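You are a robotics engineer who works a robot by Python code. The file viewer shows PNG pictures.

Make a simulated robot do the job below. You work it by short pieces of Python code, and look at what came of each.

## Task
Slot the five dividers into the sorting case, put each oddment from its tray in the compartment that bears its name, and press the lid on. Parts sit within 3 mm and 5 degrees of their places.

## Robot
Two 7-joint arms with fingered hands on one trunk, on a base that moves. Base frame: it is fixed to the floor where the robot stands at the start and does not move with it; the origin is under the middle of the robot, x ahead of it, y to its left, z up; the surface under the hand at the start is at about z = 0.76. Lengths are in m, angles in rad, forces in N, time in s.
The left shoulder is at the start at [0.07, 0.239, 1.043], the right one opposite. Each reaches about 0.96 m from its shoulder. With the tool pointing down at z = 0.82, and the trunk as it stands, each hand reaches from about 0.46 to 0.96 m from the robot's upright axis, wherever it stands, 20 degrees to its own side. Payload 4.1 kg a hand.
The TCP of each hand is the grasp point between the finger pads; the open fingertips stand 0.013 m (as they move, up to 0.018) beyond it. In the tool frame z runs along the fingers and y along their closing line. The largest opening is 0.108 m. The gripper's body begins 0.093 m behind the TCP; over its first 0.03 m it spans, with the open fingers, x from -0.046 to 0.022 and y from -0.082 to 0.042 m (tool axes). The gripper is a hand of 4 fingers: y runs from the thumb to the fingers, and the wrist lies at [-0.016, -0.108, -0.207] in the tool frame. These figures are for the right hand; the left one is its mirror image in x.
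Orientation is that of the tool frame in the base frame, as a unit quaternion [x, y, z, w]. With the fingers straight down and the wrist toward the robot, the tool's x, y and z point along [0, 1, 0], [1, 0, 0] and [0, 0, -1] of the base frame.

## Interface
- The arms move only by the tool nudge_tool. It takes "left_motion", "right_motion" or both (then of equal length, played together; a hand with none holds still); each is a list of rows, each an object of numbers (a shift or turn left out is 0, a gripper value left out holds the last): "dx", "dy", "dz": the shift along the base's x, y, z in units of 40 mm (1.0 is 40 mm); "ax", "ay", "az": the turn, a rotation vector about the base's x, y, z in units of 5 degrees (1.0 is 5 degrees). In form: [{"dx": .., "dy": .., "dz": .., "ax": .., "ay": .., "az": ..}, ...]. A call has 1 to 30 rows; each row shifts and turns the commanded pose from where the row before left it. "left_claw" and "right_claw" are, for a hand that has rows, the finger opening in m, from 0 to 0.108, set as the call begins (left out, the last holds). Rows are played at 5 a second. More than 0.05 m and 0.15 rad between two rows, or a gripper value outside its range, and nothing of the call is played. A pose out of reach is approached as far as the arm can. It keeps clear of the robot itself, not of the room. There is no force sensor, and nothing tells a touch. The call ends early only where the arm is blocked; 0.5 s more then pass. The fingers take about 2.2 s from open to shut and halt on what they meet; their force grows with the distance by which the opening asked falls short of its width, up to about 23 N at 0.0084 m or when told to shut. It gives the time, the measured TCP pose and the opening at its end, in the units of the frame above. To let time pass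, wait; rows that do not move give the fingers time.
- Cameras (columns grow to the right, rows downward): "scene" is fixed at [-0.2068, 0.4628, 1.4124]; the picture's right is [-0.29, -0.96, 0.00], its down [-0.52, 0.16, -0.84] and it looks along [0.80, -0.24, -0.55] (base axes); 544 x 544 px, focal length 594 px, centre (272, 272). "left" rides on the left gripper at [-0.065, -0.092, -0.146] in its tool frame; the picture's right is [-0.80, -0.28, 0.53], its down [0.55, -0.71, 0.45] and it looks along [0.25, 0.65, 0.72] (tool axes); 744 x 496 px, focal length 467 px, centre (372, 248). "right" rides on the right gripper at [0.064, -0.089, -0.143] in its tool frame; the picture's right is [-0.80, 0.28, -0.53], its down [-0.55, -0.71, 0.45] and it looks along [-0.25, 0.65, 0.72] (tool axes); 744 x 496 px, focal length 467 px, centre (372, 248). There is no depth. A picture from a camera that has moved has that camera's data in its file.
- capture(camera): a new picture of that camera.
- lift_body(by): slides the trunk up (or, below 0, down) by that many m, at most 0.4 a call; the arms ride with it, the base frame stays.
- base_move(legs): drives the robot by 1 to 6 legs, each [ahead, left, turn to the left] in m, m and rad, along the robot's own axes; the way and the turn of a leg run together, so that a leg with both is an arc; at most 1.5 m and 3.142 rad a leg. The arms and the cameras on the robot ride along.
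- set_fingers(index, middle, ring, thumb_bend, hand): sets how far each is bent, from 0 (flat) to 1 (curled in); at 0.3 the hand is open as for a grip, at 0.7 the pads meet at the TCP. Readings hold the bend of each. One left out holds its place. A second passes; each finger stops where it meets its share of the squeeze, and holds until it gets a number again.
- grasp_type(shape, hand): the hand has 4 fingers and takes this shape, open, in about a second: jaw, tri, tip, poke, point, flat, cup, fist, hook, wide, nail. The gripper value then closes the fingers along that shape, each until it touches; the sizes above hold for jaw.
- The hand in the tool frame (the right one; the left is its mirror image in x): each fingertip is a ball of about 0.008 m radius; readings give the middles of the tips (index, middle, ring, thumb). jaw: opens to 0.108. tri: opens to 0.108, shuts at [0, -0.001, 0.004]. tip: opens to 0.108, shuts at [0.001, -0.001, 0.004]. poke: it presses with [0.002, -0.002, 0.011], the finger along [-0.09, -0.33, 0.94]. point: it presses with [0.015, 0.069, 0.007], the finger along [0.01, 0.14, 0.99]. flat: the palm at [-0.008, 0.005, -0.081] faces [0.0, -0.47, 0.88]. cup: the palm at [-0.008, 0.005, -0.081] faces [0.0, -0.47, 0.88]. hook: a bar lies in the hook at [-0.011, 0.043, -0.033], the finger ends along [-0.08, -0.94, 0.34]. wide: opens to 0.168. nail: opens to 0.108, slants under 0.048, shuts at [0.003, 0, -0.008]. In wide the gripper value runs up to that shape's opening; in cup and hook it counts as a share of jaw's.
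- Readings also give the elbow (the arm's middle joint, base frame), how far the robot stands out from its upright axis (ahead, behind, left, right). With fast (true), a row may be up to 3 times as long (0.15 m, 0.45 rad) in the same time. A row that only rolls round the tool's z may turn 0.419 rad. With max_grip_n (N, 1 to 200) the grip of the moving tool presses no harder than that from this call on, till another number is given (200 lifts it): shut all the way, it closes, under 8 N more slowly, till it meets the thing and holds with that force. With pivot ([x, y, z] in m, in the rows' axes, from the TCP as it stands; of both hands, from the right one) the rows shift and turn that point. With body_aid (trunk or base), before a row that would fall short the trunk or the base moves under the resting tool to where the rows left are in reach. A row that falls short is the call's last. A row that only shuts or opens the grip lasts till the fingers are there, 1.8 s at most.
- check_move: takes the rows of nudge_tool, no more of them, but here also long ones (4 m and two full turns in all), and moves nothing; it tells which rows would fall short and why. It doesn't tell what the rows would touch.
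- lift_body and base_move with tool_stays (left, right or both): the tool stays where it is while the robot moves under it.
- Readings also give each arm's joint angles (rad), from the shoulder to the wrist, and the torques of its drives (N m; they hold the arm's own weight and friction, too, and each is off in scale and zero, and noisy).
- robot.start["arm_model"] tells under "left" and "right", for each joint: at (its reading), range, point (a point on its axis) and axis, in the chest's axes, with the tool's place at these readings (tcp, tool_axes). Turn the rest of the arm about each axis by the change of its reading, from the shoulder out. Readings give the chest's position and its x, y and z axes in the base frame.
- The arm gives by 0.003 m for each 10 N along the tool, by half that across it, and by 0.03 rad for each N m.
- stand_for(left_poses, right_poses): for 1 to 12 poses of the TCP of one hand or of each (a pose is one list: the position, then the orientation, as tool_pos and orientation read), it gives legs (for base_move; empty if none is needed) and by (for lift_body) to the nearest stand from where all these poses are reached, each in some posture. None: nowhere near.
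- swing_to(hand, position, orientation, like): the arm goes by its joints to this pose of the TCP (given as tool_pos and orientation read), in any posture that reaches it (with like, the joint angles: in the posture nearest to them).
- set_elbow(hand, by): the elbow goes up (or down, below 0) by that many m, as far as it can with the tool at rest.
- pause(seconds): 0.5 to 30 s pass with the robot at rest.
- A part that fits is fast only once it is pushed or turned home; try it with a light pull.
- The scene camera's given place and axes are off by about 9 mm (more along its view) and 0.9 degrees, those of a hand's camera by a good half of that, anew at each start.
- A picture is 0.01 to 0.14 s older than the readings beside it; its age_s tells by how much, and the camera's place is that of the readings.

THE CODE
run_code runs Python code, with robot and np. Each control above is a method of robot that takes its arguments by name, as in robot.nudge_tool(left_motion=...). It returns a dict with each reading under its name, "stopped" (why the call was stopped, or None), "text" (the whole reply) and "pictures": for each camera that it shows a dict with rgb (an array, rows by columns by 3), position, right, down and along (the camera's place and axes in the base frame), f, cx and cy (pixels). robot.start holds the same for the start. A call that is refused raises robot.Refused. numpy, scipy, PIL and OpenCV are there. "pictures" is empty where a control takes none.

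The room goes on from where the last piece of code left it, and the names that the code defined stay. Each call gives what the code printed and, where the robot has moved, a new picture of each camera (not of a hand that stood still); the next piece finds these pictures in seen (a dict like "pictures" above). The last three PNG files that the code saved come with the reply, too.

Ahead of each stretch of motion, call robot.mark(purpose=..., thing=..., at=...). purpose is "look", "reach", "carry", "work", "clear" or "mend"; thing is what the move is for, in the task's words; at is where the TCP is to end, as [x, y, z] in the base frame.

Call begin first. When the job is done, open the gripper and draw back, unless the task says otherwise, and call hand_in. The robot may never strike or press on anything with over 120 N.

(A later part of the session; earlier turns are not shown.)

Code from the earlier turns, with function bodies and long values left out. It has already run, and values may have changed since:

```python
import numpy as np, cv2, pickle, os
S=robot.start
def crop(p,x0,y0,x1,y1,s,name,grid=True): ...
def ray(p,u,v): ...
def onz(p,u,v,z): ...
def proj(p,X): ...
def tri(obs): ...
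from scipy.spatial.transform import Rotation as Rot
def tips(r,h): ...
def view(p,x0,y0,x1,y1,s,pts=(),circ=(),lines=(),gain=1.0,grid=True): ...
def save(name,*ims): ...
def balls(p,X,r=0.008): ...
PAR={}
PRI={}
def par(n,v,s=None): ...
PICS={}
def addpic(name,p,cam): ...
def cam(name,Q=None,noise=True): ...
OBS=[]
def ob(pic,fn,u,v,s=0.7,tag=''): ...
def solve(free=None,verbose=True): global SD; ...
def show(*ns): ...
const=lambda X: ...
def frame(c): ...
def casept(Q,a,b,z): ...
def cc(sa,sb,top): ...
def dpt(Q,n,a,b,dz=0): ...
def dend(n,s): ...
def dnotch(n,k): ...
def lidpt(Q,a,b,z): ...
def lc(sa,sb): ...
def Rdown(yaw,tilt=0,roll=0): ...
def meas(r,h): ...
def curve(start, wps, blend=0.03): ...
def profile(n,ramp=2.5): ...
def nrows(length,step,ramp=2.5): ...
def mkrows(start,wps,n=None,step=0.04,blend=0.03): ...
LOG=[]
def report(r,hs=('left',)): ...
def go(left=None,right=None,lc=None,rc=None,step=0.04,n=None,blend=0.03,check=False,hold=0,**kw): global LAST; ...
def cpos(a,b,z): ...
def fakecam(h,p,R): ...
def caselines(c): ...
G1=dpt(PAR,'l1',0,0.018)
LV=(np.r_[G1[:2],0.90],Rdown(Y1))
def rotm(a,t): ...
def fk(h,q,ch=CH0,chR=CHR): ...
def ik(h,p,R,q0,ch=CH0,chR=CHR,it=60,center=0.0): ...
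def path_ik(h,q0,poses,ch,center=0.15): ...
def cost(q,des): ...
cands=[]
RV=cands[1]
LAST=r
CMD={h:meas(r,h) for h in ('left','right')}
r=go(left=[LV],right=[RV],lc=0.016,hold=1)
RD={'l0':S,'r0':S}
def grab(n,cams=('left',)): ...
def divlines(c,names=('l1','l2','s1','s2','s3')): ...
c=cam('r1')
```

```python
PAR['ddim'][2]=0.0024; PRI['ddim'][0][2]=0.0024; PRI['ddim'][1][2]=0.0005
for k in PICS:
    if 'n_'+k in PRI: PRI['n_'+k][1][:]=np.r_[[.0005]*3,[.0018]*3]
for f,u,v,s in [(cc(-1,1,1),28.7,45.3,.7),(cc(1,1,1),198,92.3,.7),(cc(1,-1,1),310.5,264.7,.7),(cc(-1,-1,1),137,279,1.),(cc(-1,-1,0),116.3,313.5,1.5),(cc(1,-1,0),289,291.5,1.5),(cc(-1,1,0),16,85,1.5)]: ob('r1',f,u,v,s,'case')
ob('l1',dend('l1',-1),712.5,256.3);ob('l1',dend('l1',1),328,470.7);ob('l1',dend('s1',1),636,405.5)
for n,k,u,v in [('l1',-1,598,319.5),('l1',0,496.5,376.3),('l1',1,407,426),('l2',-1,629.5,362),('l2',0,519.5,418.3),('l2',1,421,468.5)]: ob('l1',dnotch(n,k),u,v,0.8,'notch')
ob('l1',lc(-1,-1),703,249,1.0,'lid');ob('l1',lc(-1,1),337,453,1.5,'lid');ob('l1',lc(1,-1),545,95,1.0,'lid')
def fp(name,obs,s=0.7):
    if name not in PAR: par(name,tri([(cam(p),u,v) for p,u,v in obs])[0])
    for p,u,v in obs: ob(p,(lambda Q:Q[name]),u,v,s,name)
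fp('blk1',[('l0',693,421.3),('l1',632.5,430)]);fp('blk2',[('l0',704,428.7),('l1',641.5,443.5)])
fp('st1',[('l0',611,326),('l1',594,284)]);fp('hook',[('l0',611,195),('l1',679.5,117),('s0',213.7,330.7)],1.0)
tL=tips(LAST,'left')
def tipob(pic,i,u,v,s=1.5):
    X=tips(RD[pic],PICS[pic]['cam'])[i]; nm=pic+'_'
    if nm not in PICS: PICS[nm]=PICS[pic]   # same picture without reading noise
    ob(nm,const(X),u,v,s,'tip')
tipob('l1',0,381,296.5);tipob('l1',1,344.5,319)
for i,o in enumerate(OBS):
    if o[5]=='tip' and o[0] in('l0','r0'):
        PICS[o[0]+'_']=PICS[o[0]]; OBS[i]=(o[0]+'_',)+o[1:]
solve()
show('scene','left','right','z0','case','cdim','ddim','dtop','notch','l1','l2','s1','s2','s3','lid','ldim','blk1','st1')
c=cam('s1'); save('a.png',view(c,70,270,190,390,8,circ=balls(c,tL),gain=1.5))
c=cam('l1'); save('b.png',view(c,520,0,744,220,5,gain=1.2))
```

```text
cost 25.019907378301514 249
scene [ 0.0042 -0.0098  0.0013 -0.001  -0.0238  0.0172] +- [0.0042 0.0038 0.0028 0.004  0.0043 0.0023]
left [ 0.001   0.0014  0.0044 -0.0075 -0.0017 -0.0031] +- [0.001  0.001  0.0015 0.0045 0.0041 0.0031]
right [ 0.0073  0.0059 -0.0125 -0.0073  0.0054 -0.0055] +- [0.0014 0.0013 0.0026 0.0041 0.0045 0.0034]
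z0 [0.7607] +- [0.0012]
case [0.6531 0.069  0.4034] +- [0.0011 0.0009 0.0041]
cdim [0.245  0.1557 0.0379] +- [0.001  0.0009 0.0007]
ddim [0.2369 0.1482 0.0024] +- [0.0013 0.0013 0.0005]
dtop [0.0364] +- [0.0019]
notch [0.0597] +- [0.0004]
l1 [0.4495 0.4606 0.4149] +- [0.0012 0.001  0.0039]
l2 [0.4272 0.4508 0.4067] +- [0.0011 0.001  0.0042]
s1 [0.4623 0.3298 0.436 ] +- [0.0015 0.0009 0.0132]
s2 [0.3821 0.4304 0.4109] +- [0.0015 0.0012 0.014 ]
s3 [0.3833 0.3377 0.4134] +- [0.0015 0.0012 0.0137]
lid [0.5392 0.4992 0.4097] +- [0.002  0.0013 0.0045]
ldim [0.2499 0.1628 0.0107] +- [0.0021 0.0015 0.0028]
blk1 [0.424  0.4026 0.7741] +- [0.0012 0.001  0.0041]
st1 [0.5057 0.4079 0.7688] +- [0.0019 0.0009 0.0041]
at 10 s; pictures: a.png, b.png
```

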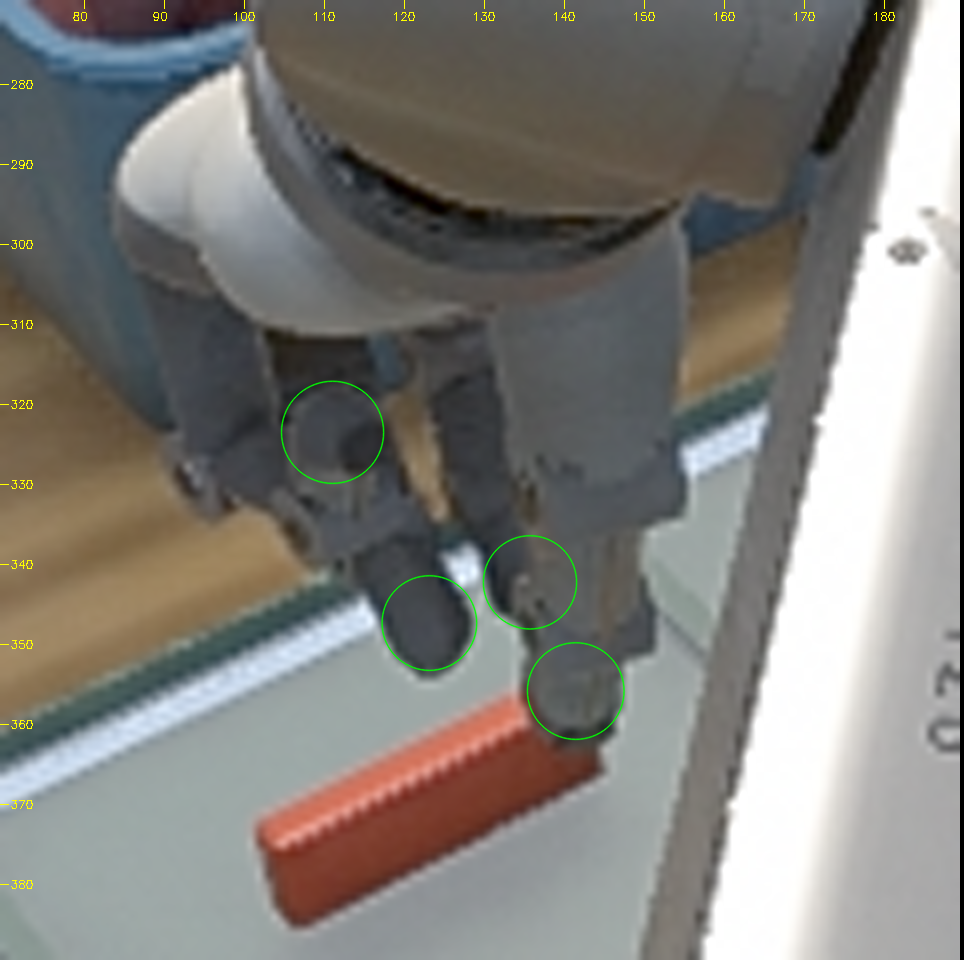

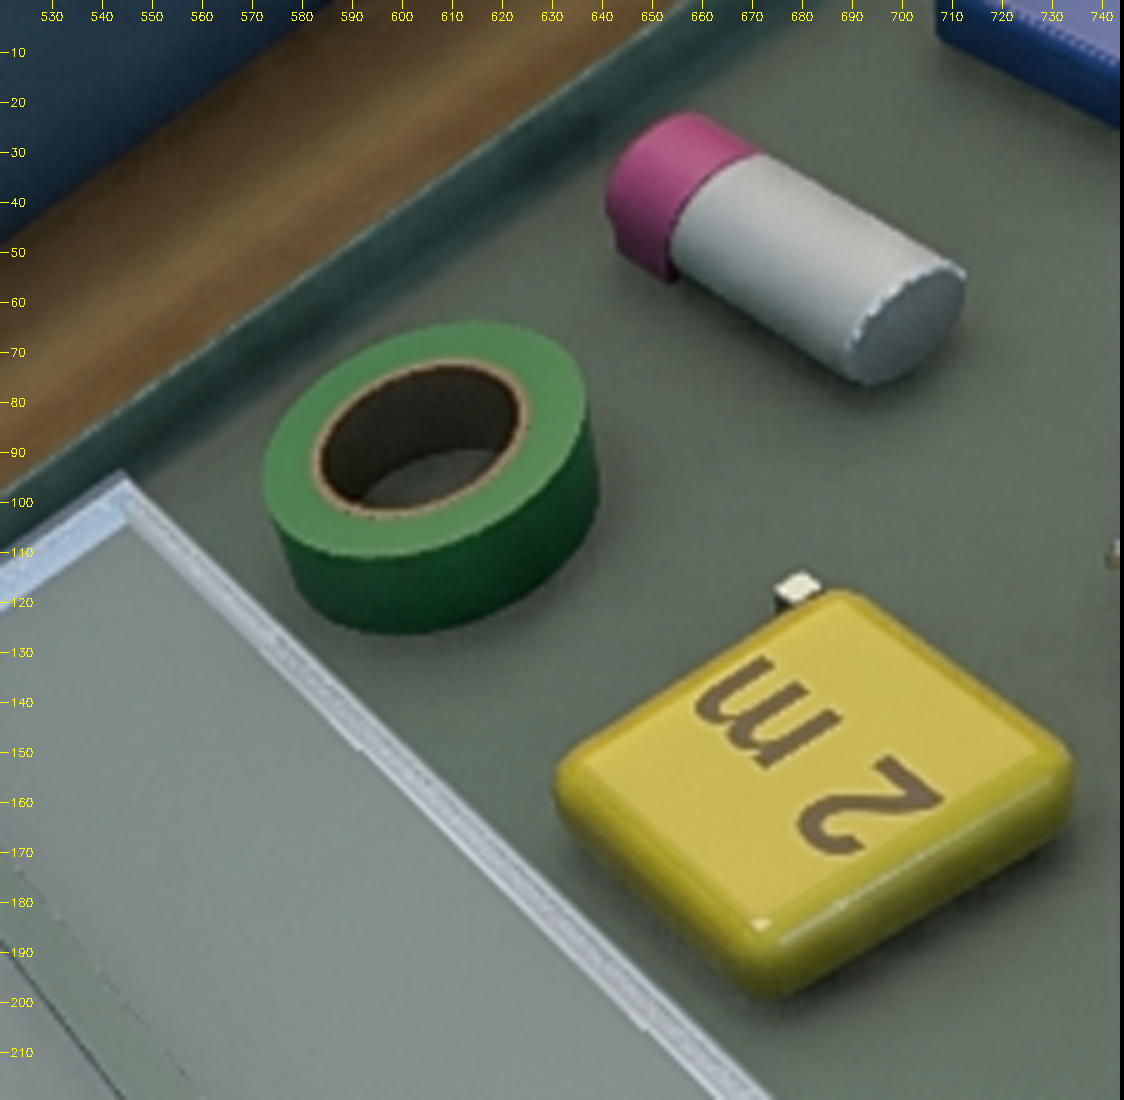

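```python
def toolray(pic,u,v):
    h=PICS[pic]['cam']; p,R=meas(RD[pic],h); o,d=ray(cam(pic,noise=False),u,v); return R.inv().apply(o-p),R.inv().apply(d)
def onplane(o,d,ax,val): return o+d*(val-o[ax])/d[ax]
for n,u,v,x in [('thumb IP',385,377,-0.012),('thumb MCP',338,375,-0.02),('idx DIP',373,253,-0.017),('idx PIP',334,203,-0.018)]:
    o,d=toolray('l1',u,v); print(n,[onplane(o,d,0,xx) for xx in (x+0.004,x,x-0.004)])
e1,e2=frame(PAR['l1'])
print('l2 rel',(np.r_[PAR['l2'][:2]-PAR['l1'][:2],0])@e1,'lid edge',(lidpt(PAR,-PAR['ldim'][1]/2,0,0)-dpt(PAR,'l1',0,0))@e1)
print(tri([(cam('l1'),385,377),(cam('s1'),151,346)]),meas(LAST,'left')[1].inv().apply(tri([(cam('l1'),385,377),(cam('s1'),151,346)])[0]-meas(LAST,'left')[0]))
```

```text
thumb IP [array([-0.008 , -0.0262, -0.0149]), array([-0.012 , -0.0308, -0.0239]), array([-0.016 , -0.0354, -0.0328])]
thumb MCP [array([-0.016 , -0.0415, -0.0571]), array([-0.02  , -0.0456, -0.0641]), array([-0.024 , -0.0497, -0.071 ])]
idx DIP [array([-0.013 ,  0.0356,  0.0031]), array([-0.017 ,  0.0258, -0.0081]), array([-0.021 ,  0.016 , -0.0193])]
idx PIP [array([-0.014 ,  0.0481, -0.0215]), array([-0.018 ,  0.0371, -0.031 ]), array([-0.022 ,  0.0261, -0.0405])]
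l2 rel -0.024398577062212205 lid edge 0.016189147953693223
(array([0.4182, 0.4542, 0.92  ]), [array([4.1, 2.6]), array([-0.9, -0.7])]) [-0.0097 -0.0278 -0.0165]
at 10 s; pictures: none, as the robot has not moved
```

```python
def sync(h='left',w=1.0):
    p,R=meas(LAST,h); p0,R0=CMD[h]
    CMD[h]=(p0+w*(p-p0),Rot.from_rotvec(w*(R*R0.inv()).as_rotvec())*R0)
def mark(purpose,thing,at): robot.mark(purpose=purpose,thing=thing,at=[round(float(v),4) for v in at])
sync('left');sync('right')
TILT=-np.radians(4)
G=dpt(PAR,'l2',-0.001,0.018); RG=Rdown(PAR['l2'][2],TILT)
mark('reach','first long divider',G)
r=go(left=[(G+[0,0,0.05],RG),(G+[0,0,0.022],RG)],lc=0.010,step=0.025)
print(r['left_fingertips'])
```

```text
left t 11.3 pos [0.4188 0.468  0.8191] err mm [-0.4  1.1  0. ] rot err mrad [ 3.8 -4.6  2.6] grip 0.0098 stopped None
[[-0.0087, 0.0134, 0.0047], [0.0093, 0.0121, 0.0038], [0.0267, -0.0081, -0.0585], [0.0002, -0.013, 0.0033]]
at 11 s; pictures: scene, left
```

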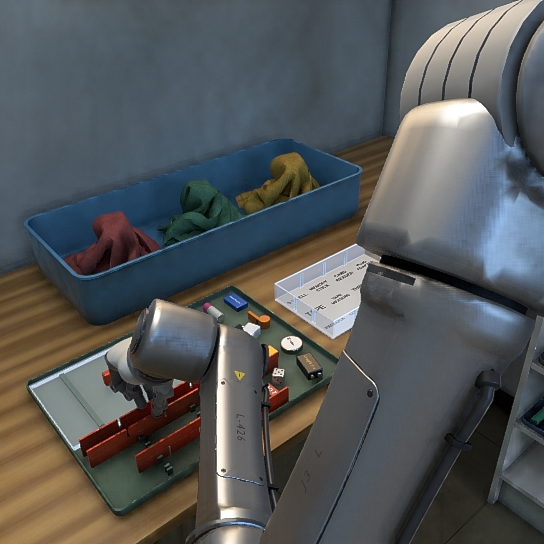

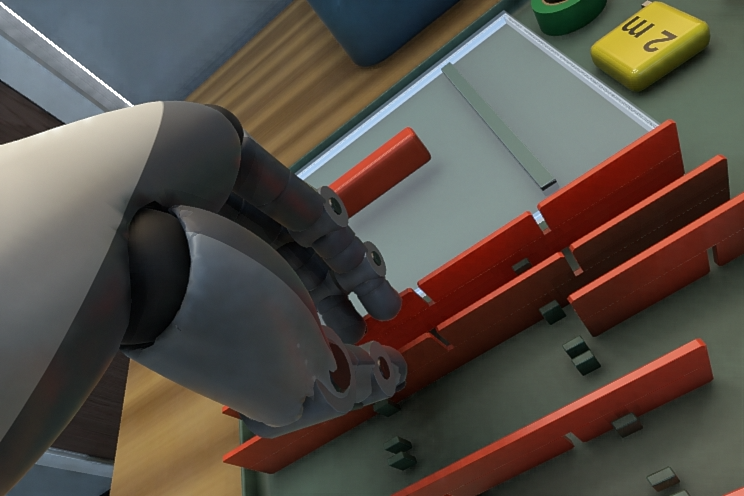

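```python
grab(2,('left','scene'))
c=cam('l2')
save('a.png',view(c,340,100,744,460,4,gain=1.3))
save('b.png',view(c,200,250,620,496,4,lines=divlines(c),circ=balls(c,tips(LAST,'left')),gain=1.3))
print(proj(c,np.array([dend('l1',-1)(PAR),dend('l2',-1)(PAR),dend('l2',1)(PAR),dend('s1',1)(PAR),dend('s2',-1)(PAR),dnotch('l2',0)(PAR),dnotch('l2',-1)(PAR)])))
```

```text
[[669.8175 118.25  ]
 [721.4327 154.1328]
 [220.389  455.6726]
 [568.4266 296.8755]
 [701.4696 335.0556]
 [430.5149 329.2139]
 [564.3117 248.6919]]
at 11 s; pictures: a.png, b.png
```

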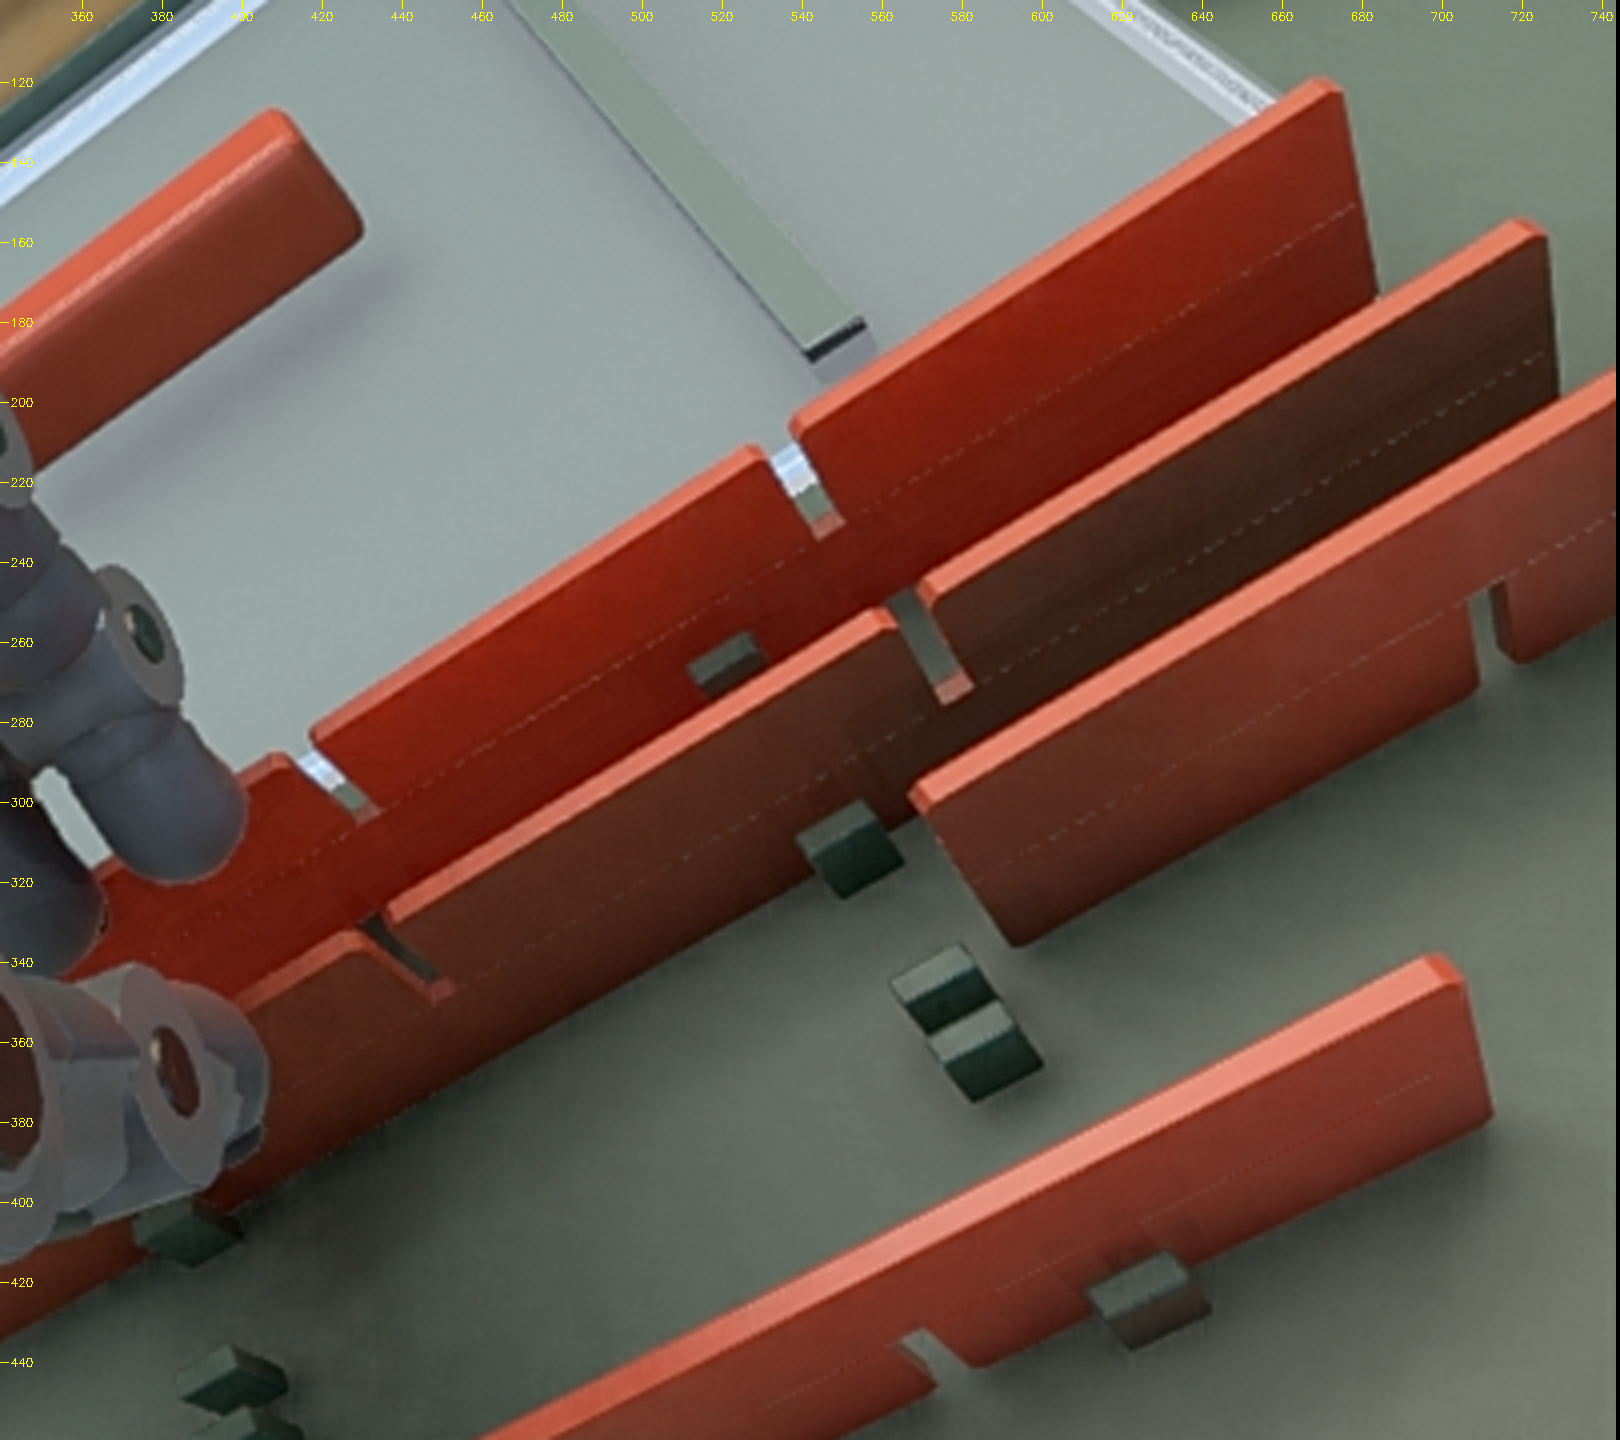

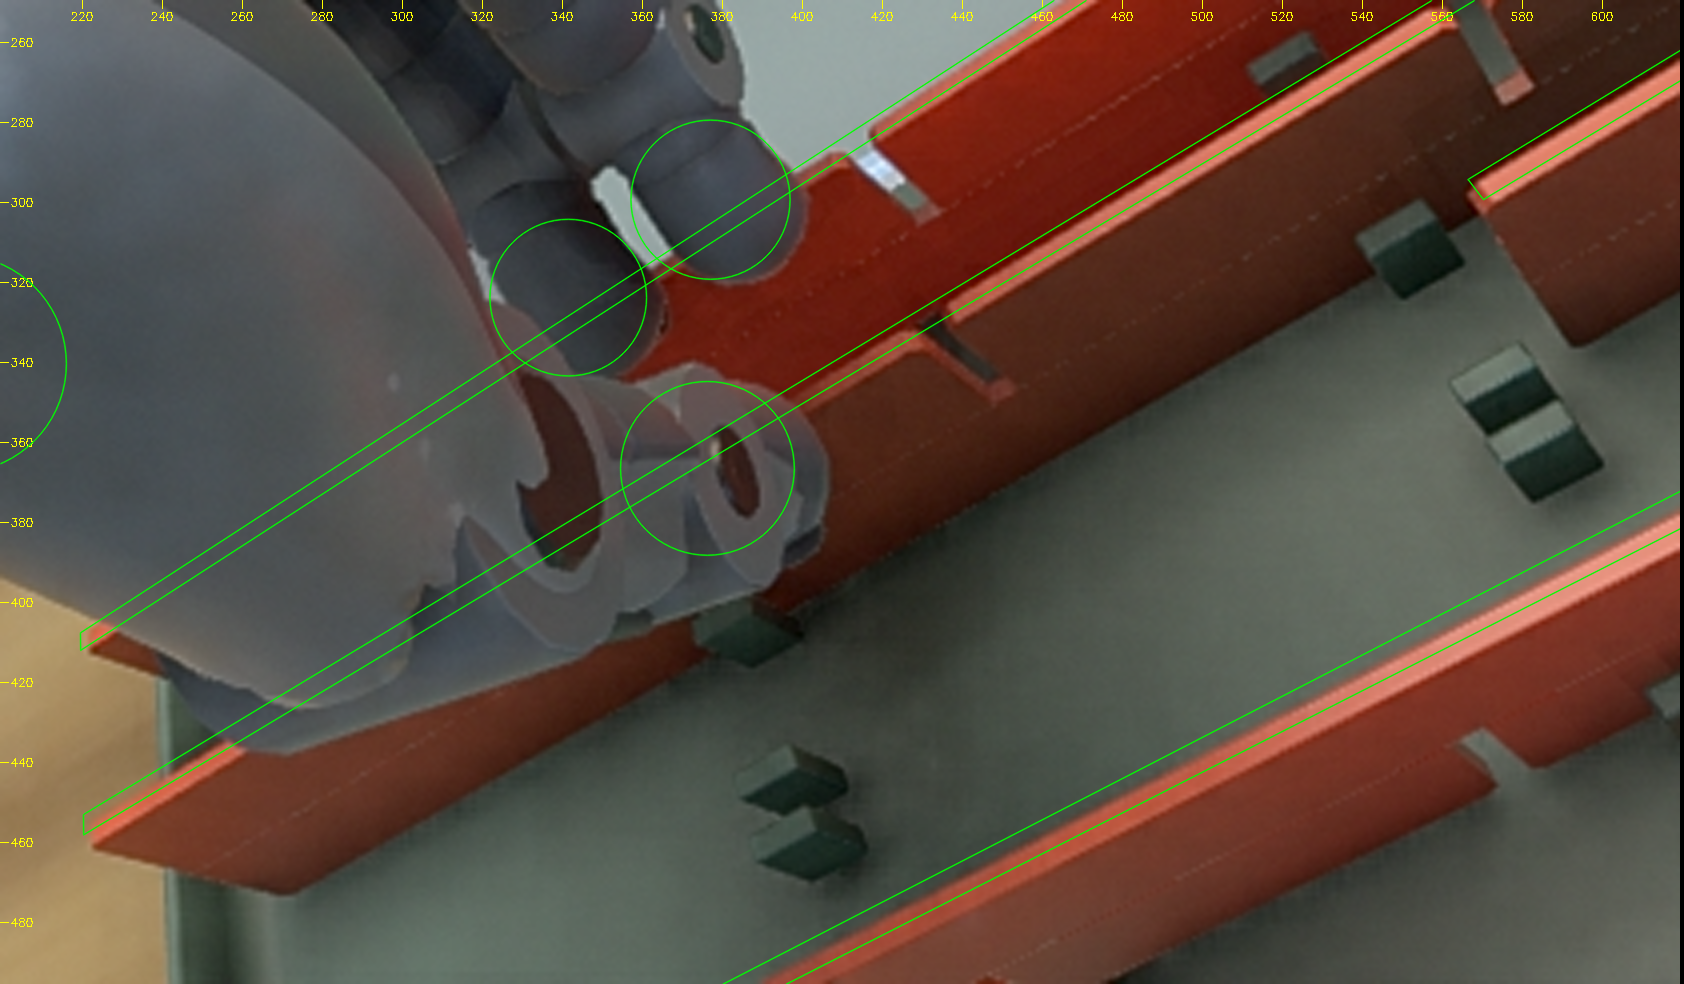

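```python
for n,s,u,v in [('l1',-1,672.5,119.5),('l2',-1,723.5,155),('l2',1,222,459.5),('s1',1,568,299),('s2',-1,702,340.5),('l1',1,221.5,410.5)]: ob('l2',dend(n,s),u,v,1.0,n)
for n,k,u,v in [('l1',-1,533,208),('l1',0,413.5,284.5),('l2',-1,566,249),('l2',0,432,330)]: ob('l2',dnotch(n,k),u,v,1.0,'notch')
fp('blk1',[('l2',573,343)]);fp('blk2',[('l2',582,356.5)]);fp('st1',[('l2',543,190)]);fp('hook',[('l2',645.5,2.5)],1.5)
ob('l2',lc(1,-1),505.5,11,1.5,'lid')
tipob('l2',0,383,302);tipob('l2',1,347,326,2)
ob('s1',const(tips(RD['l1'],'left')[1]),123,348,0.8,'tip');ob('s1',const(tips(RD['l1'],'left')[3]),141,356.5,1.0,'tip')
solve()
show('scene','left','right','z0','case','cdim','ddim','dtop','notch','l1','l2','s1','s2','s3','n_l2','n_l1')
def intool(pic,X):
    h=PICS[pic]['cam']; p,R=meas(RD[pic],h); c1,c0=cam(pic),cam(pic,noise=False)
    M1=np.stack([c1['right'],c1['down'],c1['along']],1);M0=np.stack([c0['right'],c0['down'],c0['along']],1)
    return R.inv().apply((np.array(X)-c1['position'])@M1@M0.T+c0['position']-p)
def truepose(pic):
    h=PICS[pic]['cam']; p,R=meas(RD[pic],h); c1,c0=cam(pic),cam(pic,noise=False)
    M1=np.stack([c1['right'],c1['down'],c1['along']],1);M0=np.stack([c0['right'],c0['down'],c0['along']],1)
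    D=M1@M0.T; return c1['position']+D@(p-c0['position']),Rot.from_matrix(D)*R
p,R=truepose('l2'); e1,e2=frame(PAR['l2'])
for X in p+R.apply(LAST['left_fingertips']): d=X-dpt(PAR,'l2',0,0); print(d@e1,d@e2,d[2])
```

```text
cost 41.118715385110086 293
 big l0_ tip 350 222 [4.7 3.4]
 big l2_ tip 383 302 [-4.3 -1.5]
scene [ 0.0049 -0.0101  0.0013 -0.0012 -0.0245  0.0178] +- [0.0039 0.0034 0.002  0.0036 0.0041 0.0019]
left [ 0.0002  0.0006  0.0043 -0.0098 -0.0007 -0.0027] +- [0.0007 0.0007 0.0011 0.0034 0.0031 0.0025]
right [ 0.0072  0.0059 -0.0123 -0.0074  0.0055 -0.0052] +- [0.0014 0.0013 0.0025 0.004  0.0044 0.0032]
z0 [0.7607] +- [0.0011]
case [0.6533 0.0691 0.4031] +- [0.0011 0.0009 0.0037]
cdim [0.2449 0.1557 0.0379] +- [0.0009 0.0008 0.0007]
ddim [0.2371 0.1476 0.0024] +- [0.0009 0.0009 0.0005]
dtop [0.0368] +- [0.0014]
notch [0.0597] +- [0.0003]
l1 [0.4496 0.4606 0.4147] +- [0.0008 0.0007 0.0033]
l2 [0.4271 0.4508 0.4098] +- [0.0008 0.0007 0.0035]
s1 [0.4619 0.3302 0.4325] +- [0.0012 0.0008 0.0137]
s2 [0.3815 0.4309 0.4068] +- [0.001  0.0008 0.0106]
s3 [0.3831 0.3378 0.412 ] +- [0.0013 0.001  0.0135]
n_l2 [-0.0001 -0.0001 -0.      0.0001 -0.0004  0.0001] +- [0.0004 0.0004 0.0004 0.0011 0.0011 0.0011]
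n_l1 [ 0.     -0.0003  0.0001  0.0013 -0.      0.0001] +- [0.0004 0.0004 0.0004 0.0015 0.0014 0.0014]
0.013135845609493942 0.010441140375823148 0.01809637247782625
0.011779203397287328 0.028440120018349276 0.01893079067992265
-0.013073597771795002 0.045731473294594524 0.07955617625334521
-0.013290509194056183 0.0193537439544551 0.017510480638796344
at 11 s; pictures: none, as the robot has not moved
```

```python
p,R=CMD['left']
r=go(left=[(p+[0,0,-0.025]-0.001*e1,None)],n=4)
def claw(w,h='left',n=1,**kw):
    global LAST
    r=robot.nudge_tool(**{h+'_motion':[{'dx':0.0}]*n,h+'_claw':w},**kw); LAST=r; LOG.append(r); report(r,[h]); print(r[h+'_fingertips']); return r
if not r['stopped']: r=claw(0.0)
```

```text
left t 12.4 pos [0.4183 0.4679 0.7985] err mm [0.1 1.4 4.4] rot err mrad [  8.3 -12.2   0.9] grip 0.0097 stopped None
left t 13.9 pos [0.4194 0.4674 0.7963] err mm [1.2 0.9 2.2] rot err mrad [  5.  -10.    0.9] grip 0.0004 stopped None
[[-0.0094, 0.0058, 0.0044], [0.006, 0.0062, 0.0033], [0.0271, -0.0078, -0.0666], [-0.001, -0.007, 0.0029]]
at 14 s; pictures: scene, left
```

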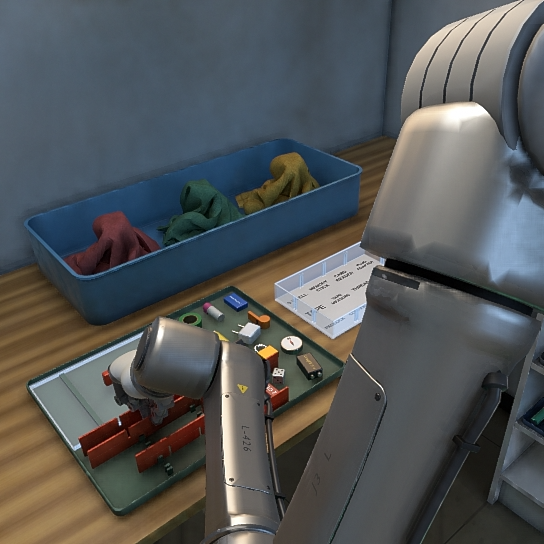

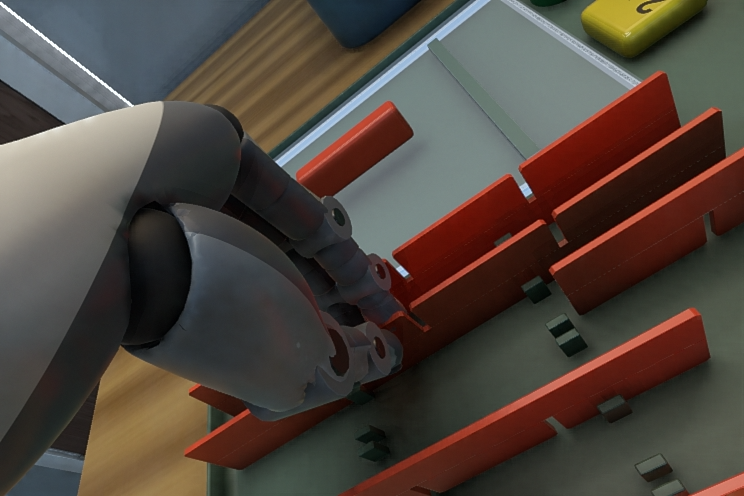

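```python
grab(3,('left','scene'))
c=cam('l3')
save('a.png',view(c,300,220,480,420,7,gain=1.6))
save('b.png',view(c,160,60,744,496,3,lines=divlines(c),circ=balls(c,tips(LAST,'left')),gain=1.3))
save('c.png',view(cam('s3'),110,370,200,450,10,gain=1.6,circ=balls(cam('s3'),tips(LAST,'left'))))
for r in LOG[-3:]: print(r['left_joint torques'],r['left_bend'],r['chest position'])
```

```text
[-0.97, 15.66, 8.57, 10.32, -0.62, 0.65, 0.5] [0.66, 0.66, 0.95, 0.67] [0.0032, 0.0009, 1.3132]
[-3.15, 13.37, 4.86, 6.99, 0.15, 0.16, 0.53] [0.66, 0.67, 0.95, 0.67] [0.003, -0.001, 1.3136]
[-1.93, 14.17, 5.23, 7.82, 0.01, 0.18, 0.48] [0.71, 0.71, 0.99, 0.7] [0.0027, 0.0002, 1.3134]
at 14 s; pictures: a.png, b.png, c.png
```

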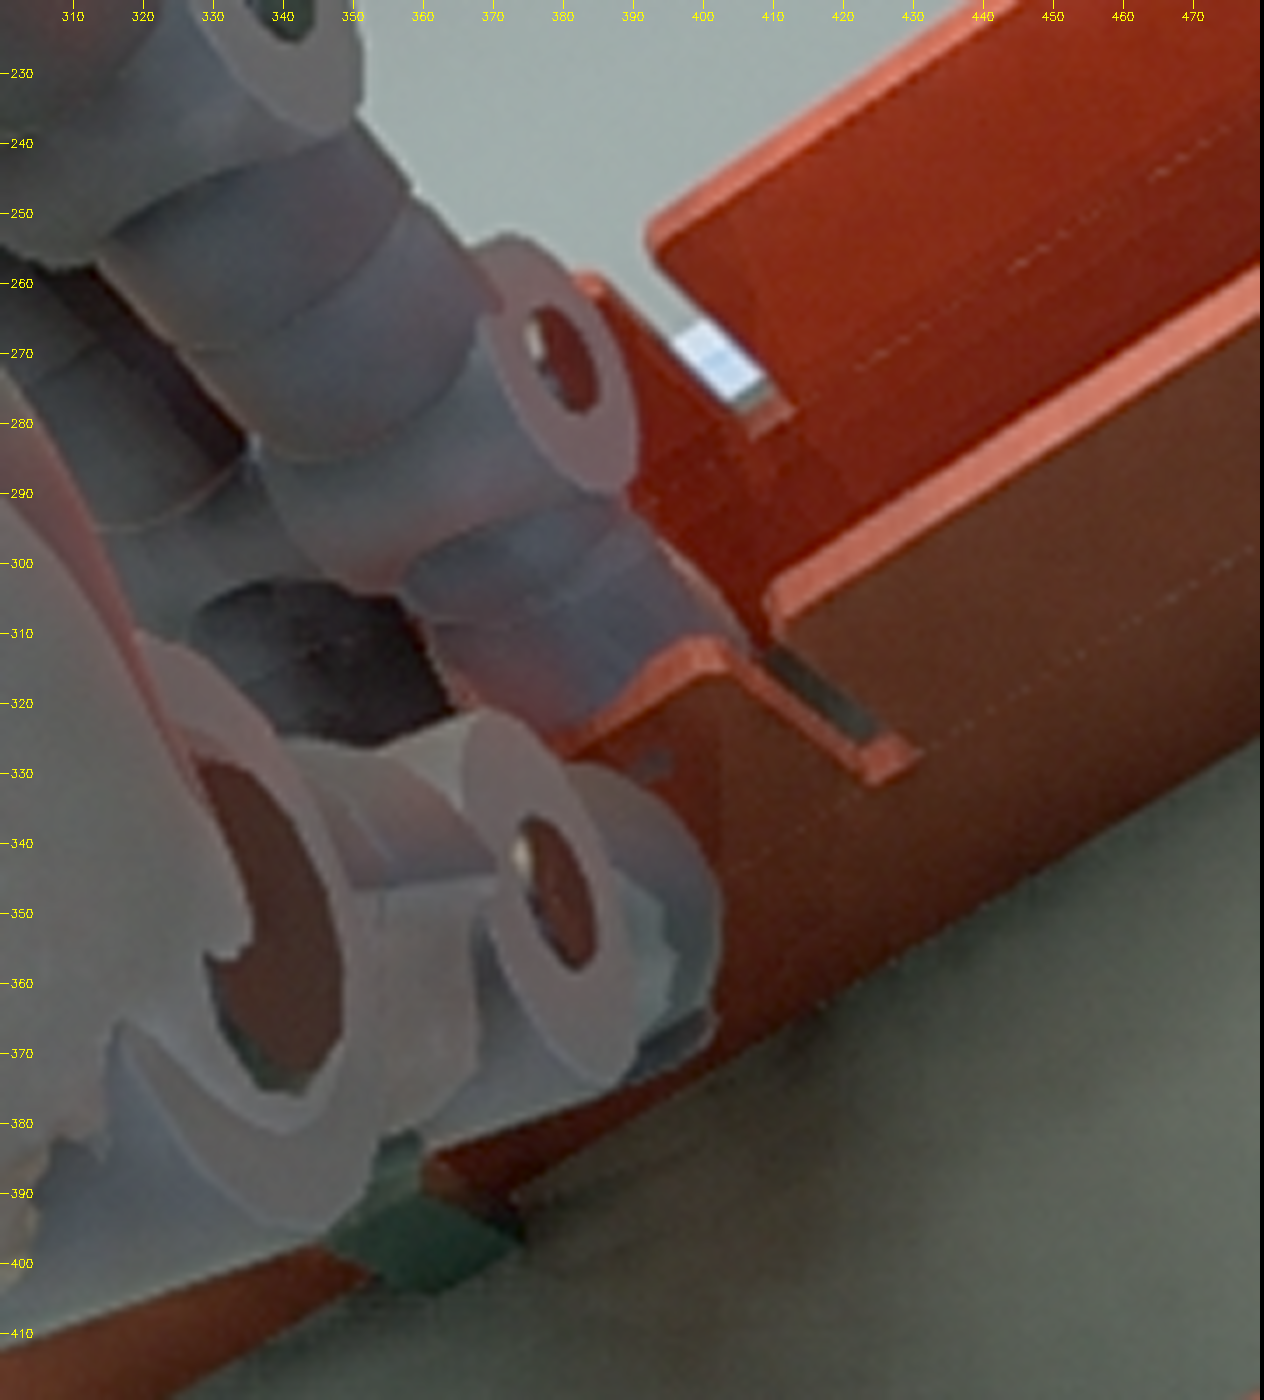

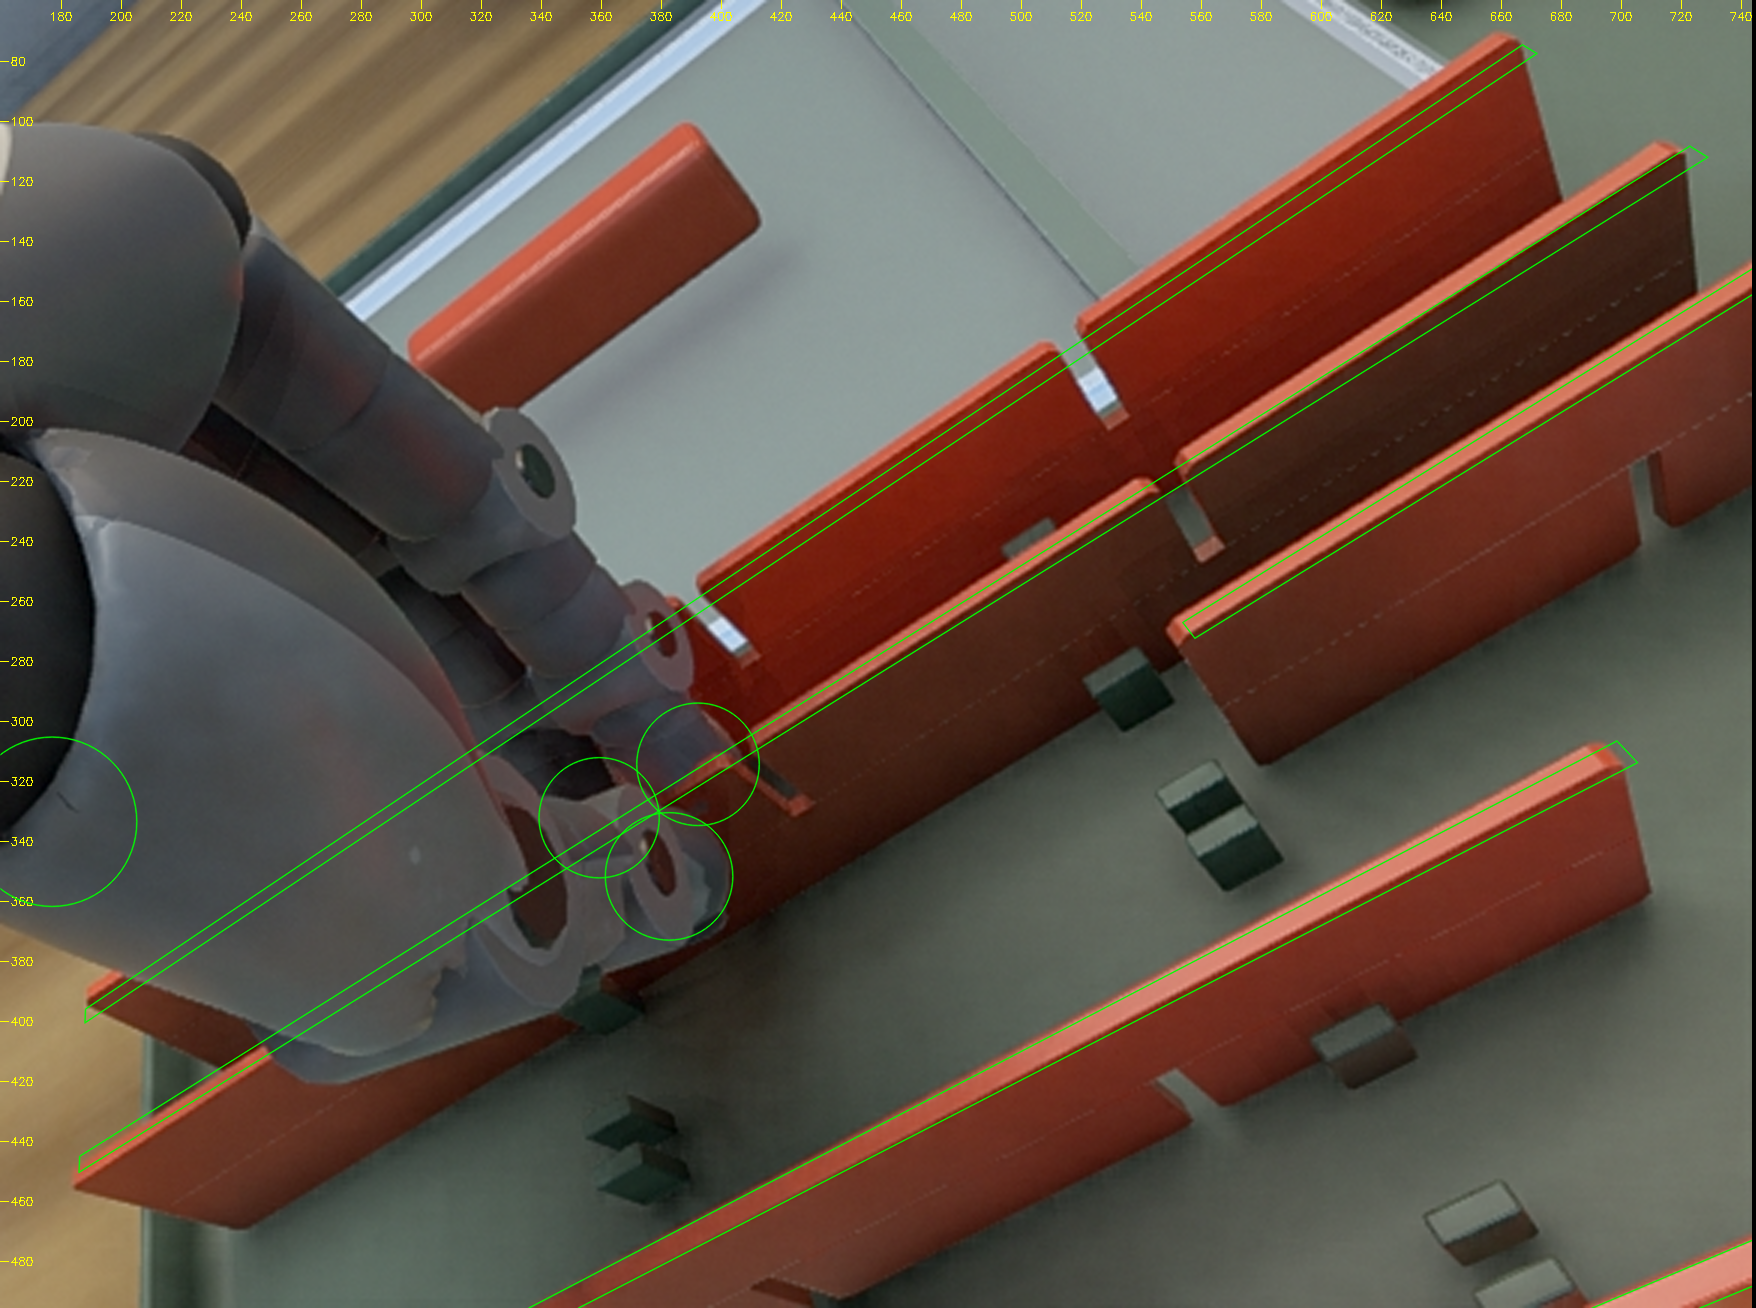

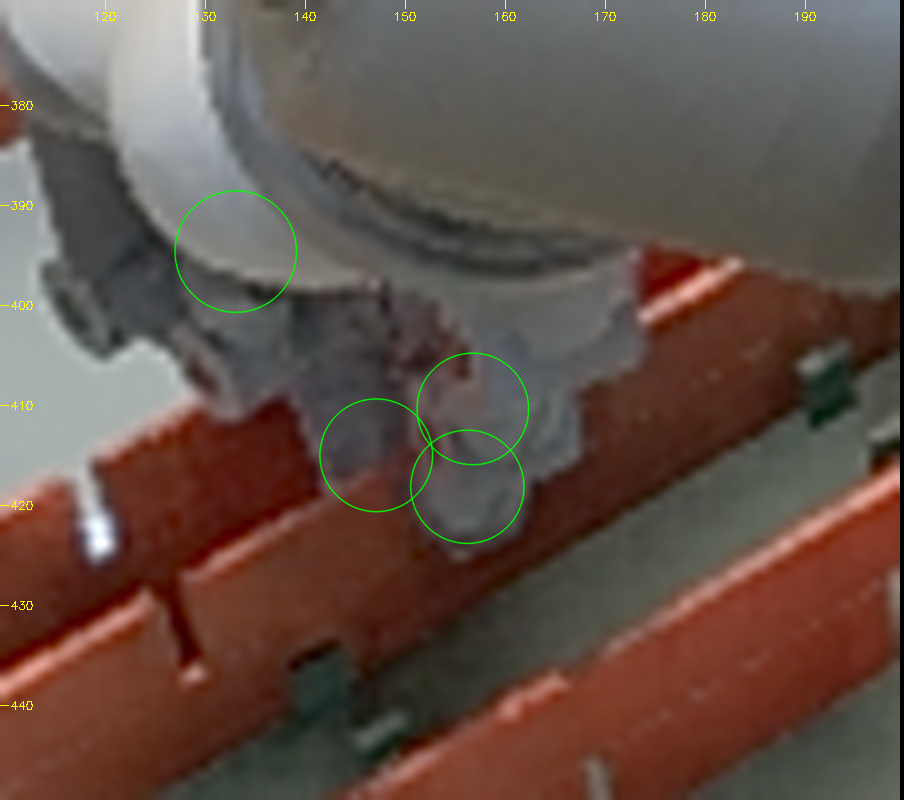

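```python
mark('carry','first long divider',cpos(-0.0251,0.018,0.035))
p,R=CMD['left']
r=go(left=[(p+[0,0,0.075],None)],step=0.02)
print(r['left_fingertips'],r['left_joint torques'])
```

```text
left t 15.8 pos [0.4186 0.4677 0.8687] err mm [ 0.4  1.2 -0.4] rot err mrad [ 2.2 -3.3 -0.8] grip 0.0004 stopped None
[[-0.0091, 0.007, 0.0039], [0.0085, 0.005, 0.0031], [0.0258, -0.0052, -0.0705], [-0.001, -0.007, 0.0029]] [-0.3, 18.03, 8.57, 10.21, -0.62, 0.57, 0.47]
at 16 s; pictures: scene, left
```

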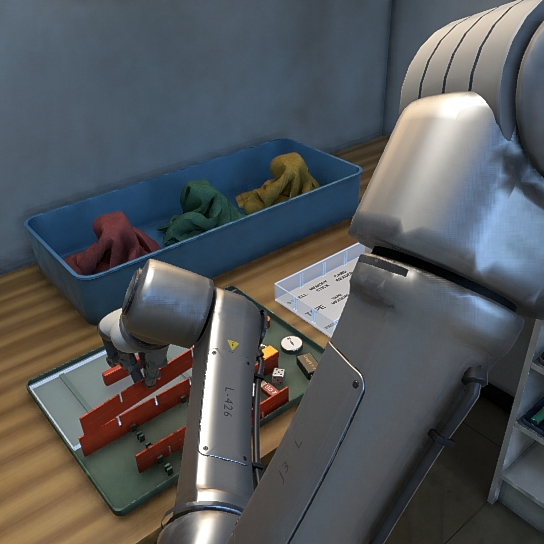

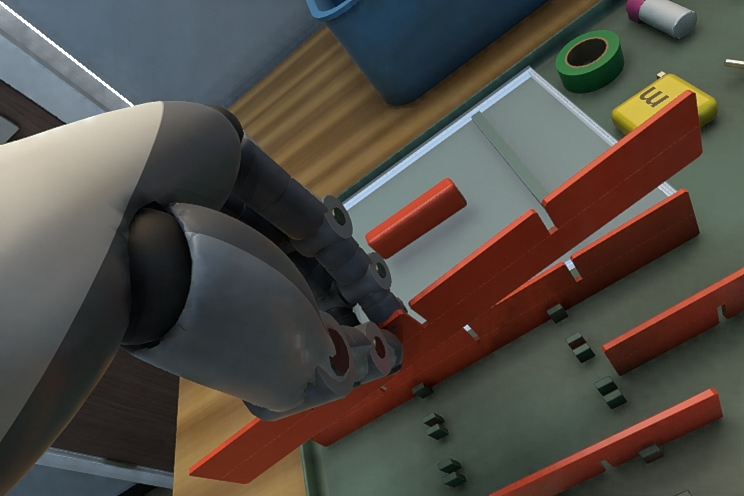

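```python
grab(4,('left','scene'))
c=cam('l4')
save('a.png',view(c,500,70,730,280,7,gain=1.3))
save('b.png',view(c,170,270,480,496,6,gain=1.4))
save('c.png',view(cam('s4'),65,330,205,465,10,gain=1.4))
```

```text
at 16 s; pictures: a.png, b.png, c.png
```

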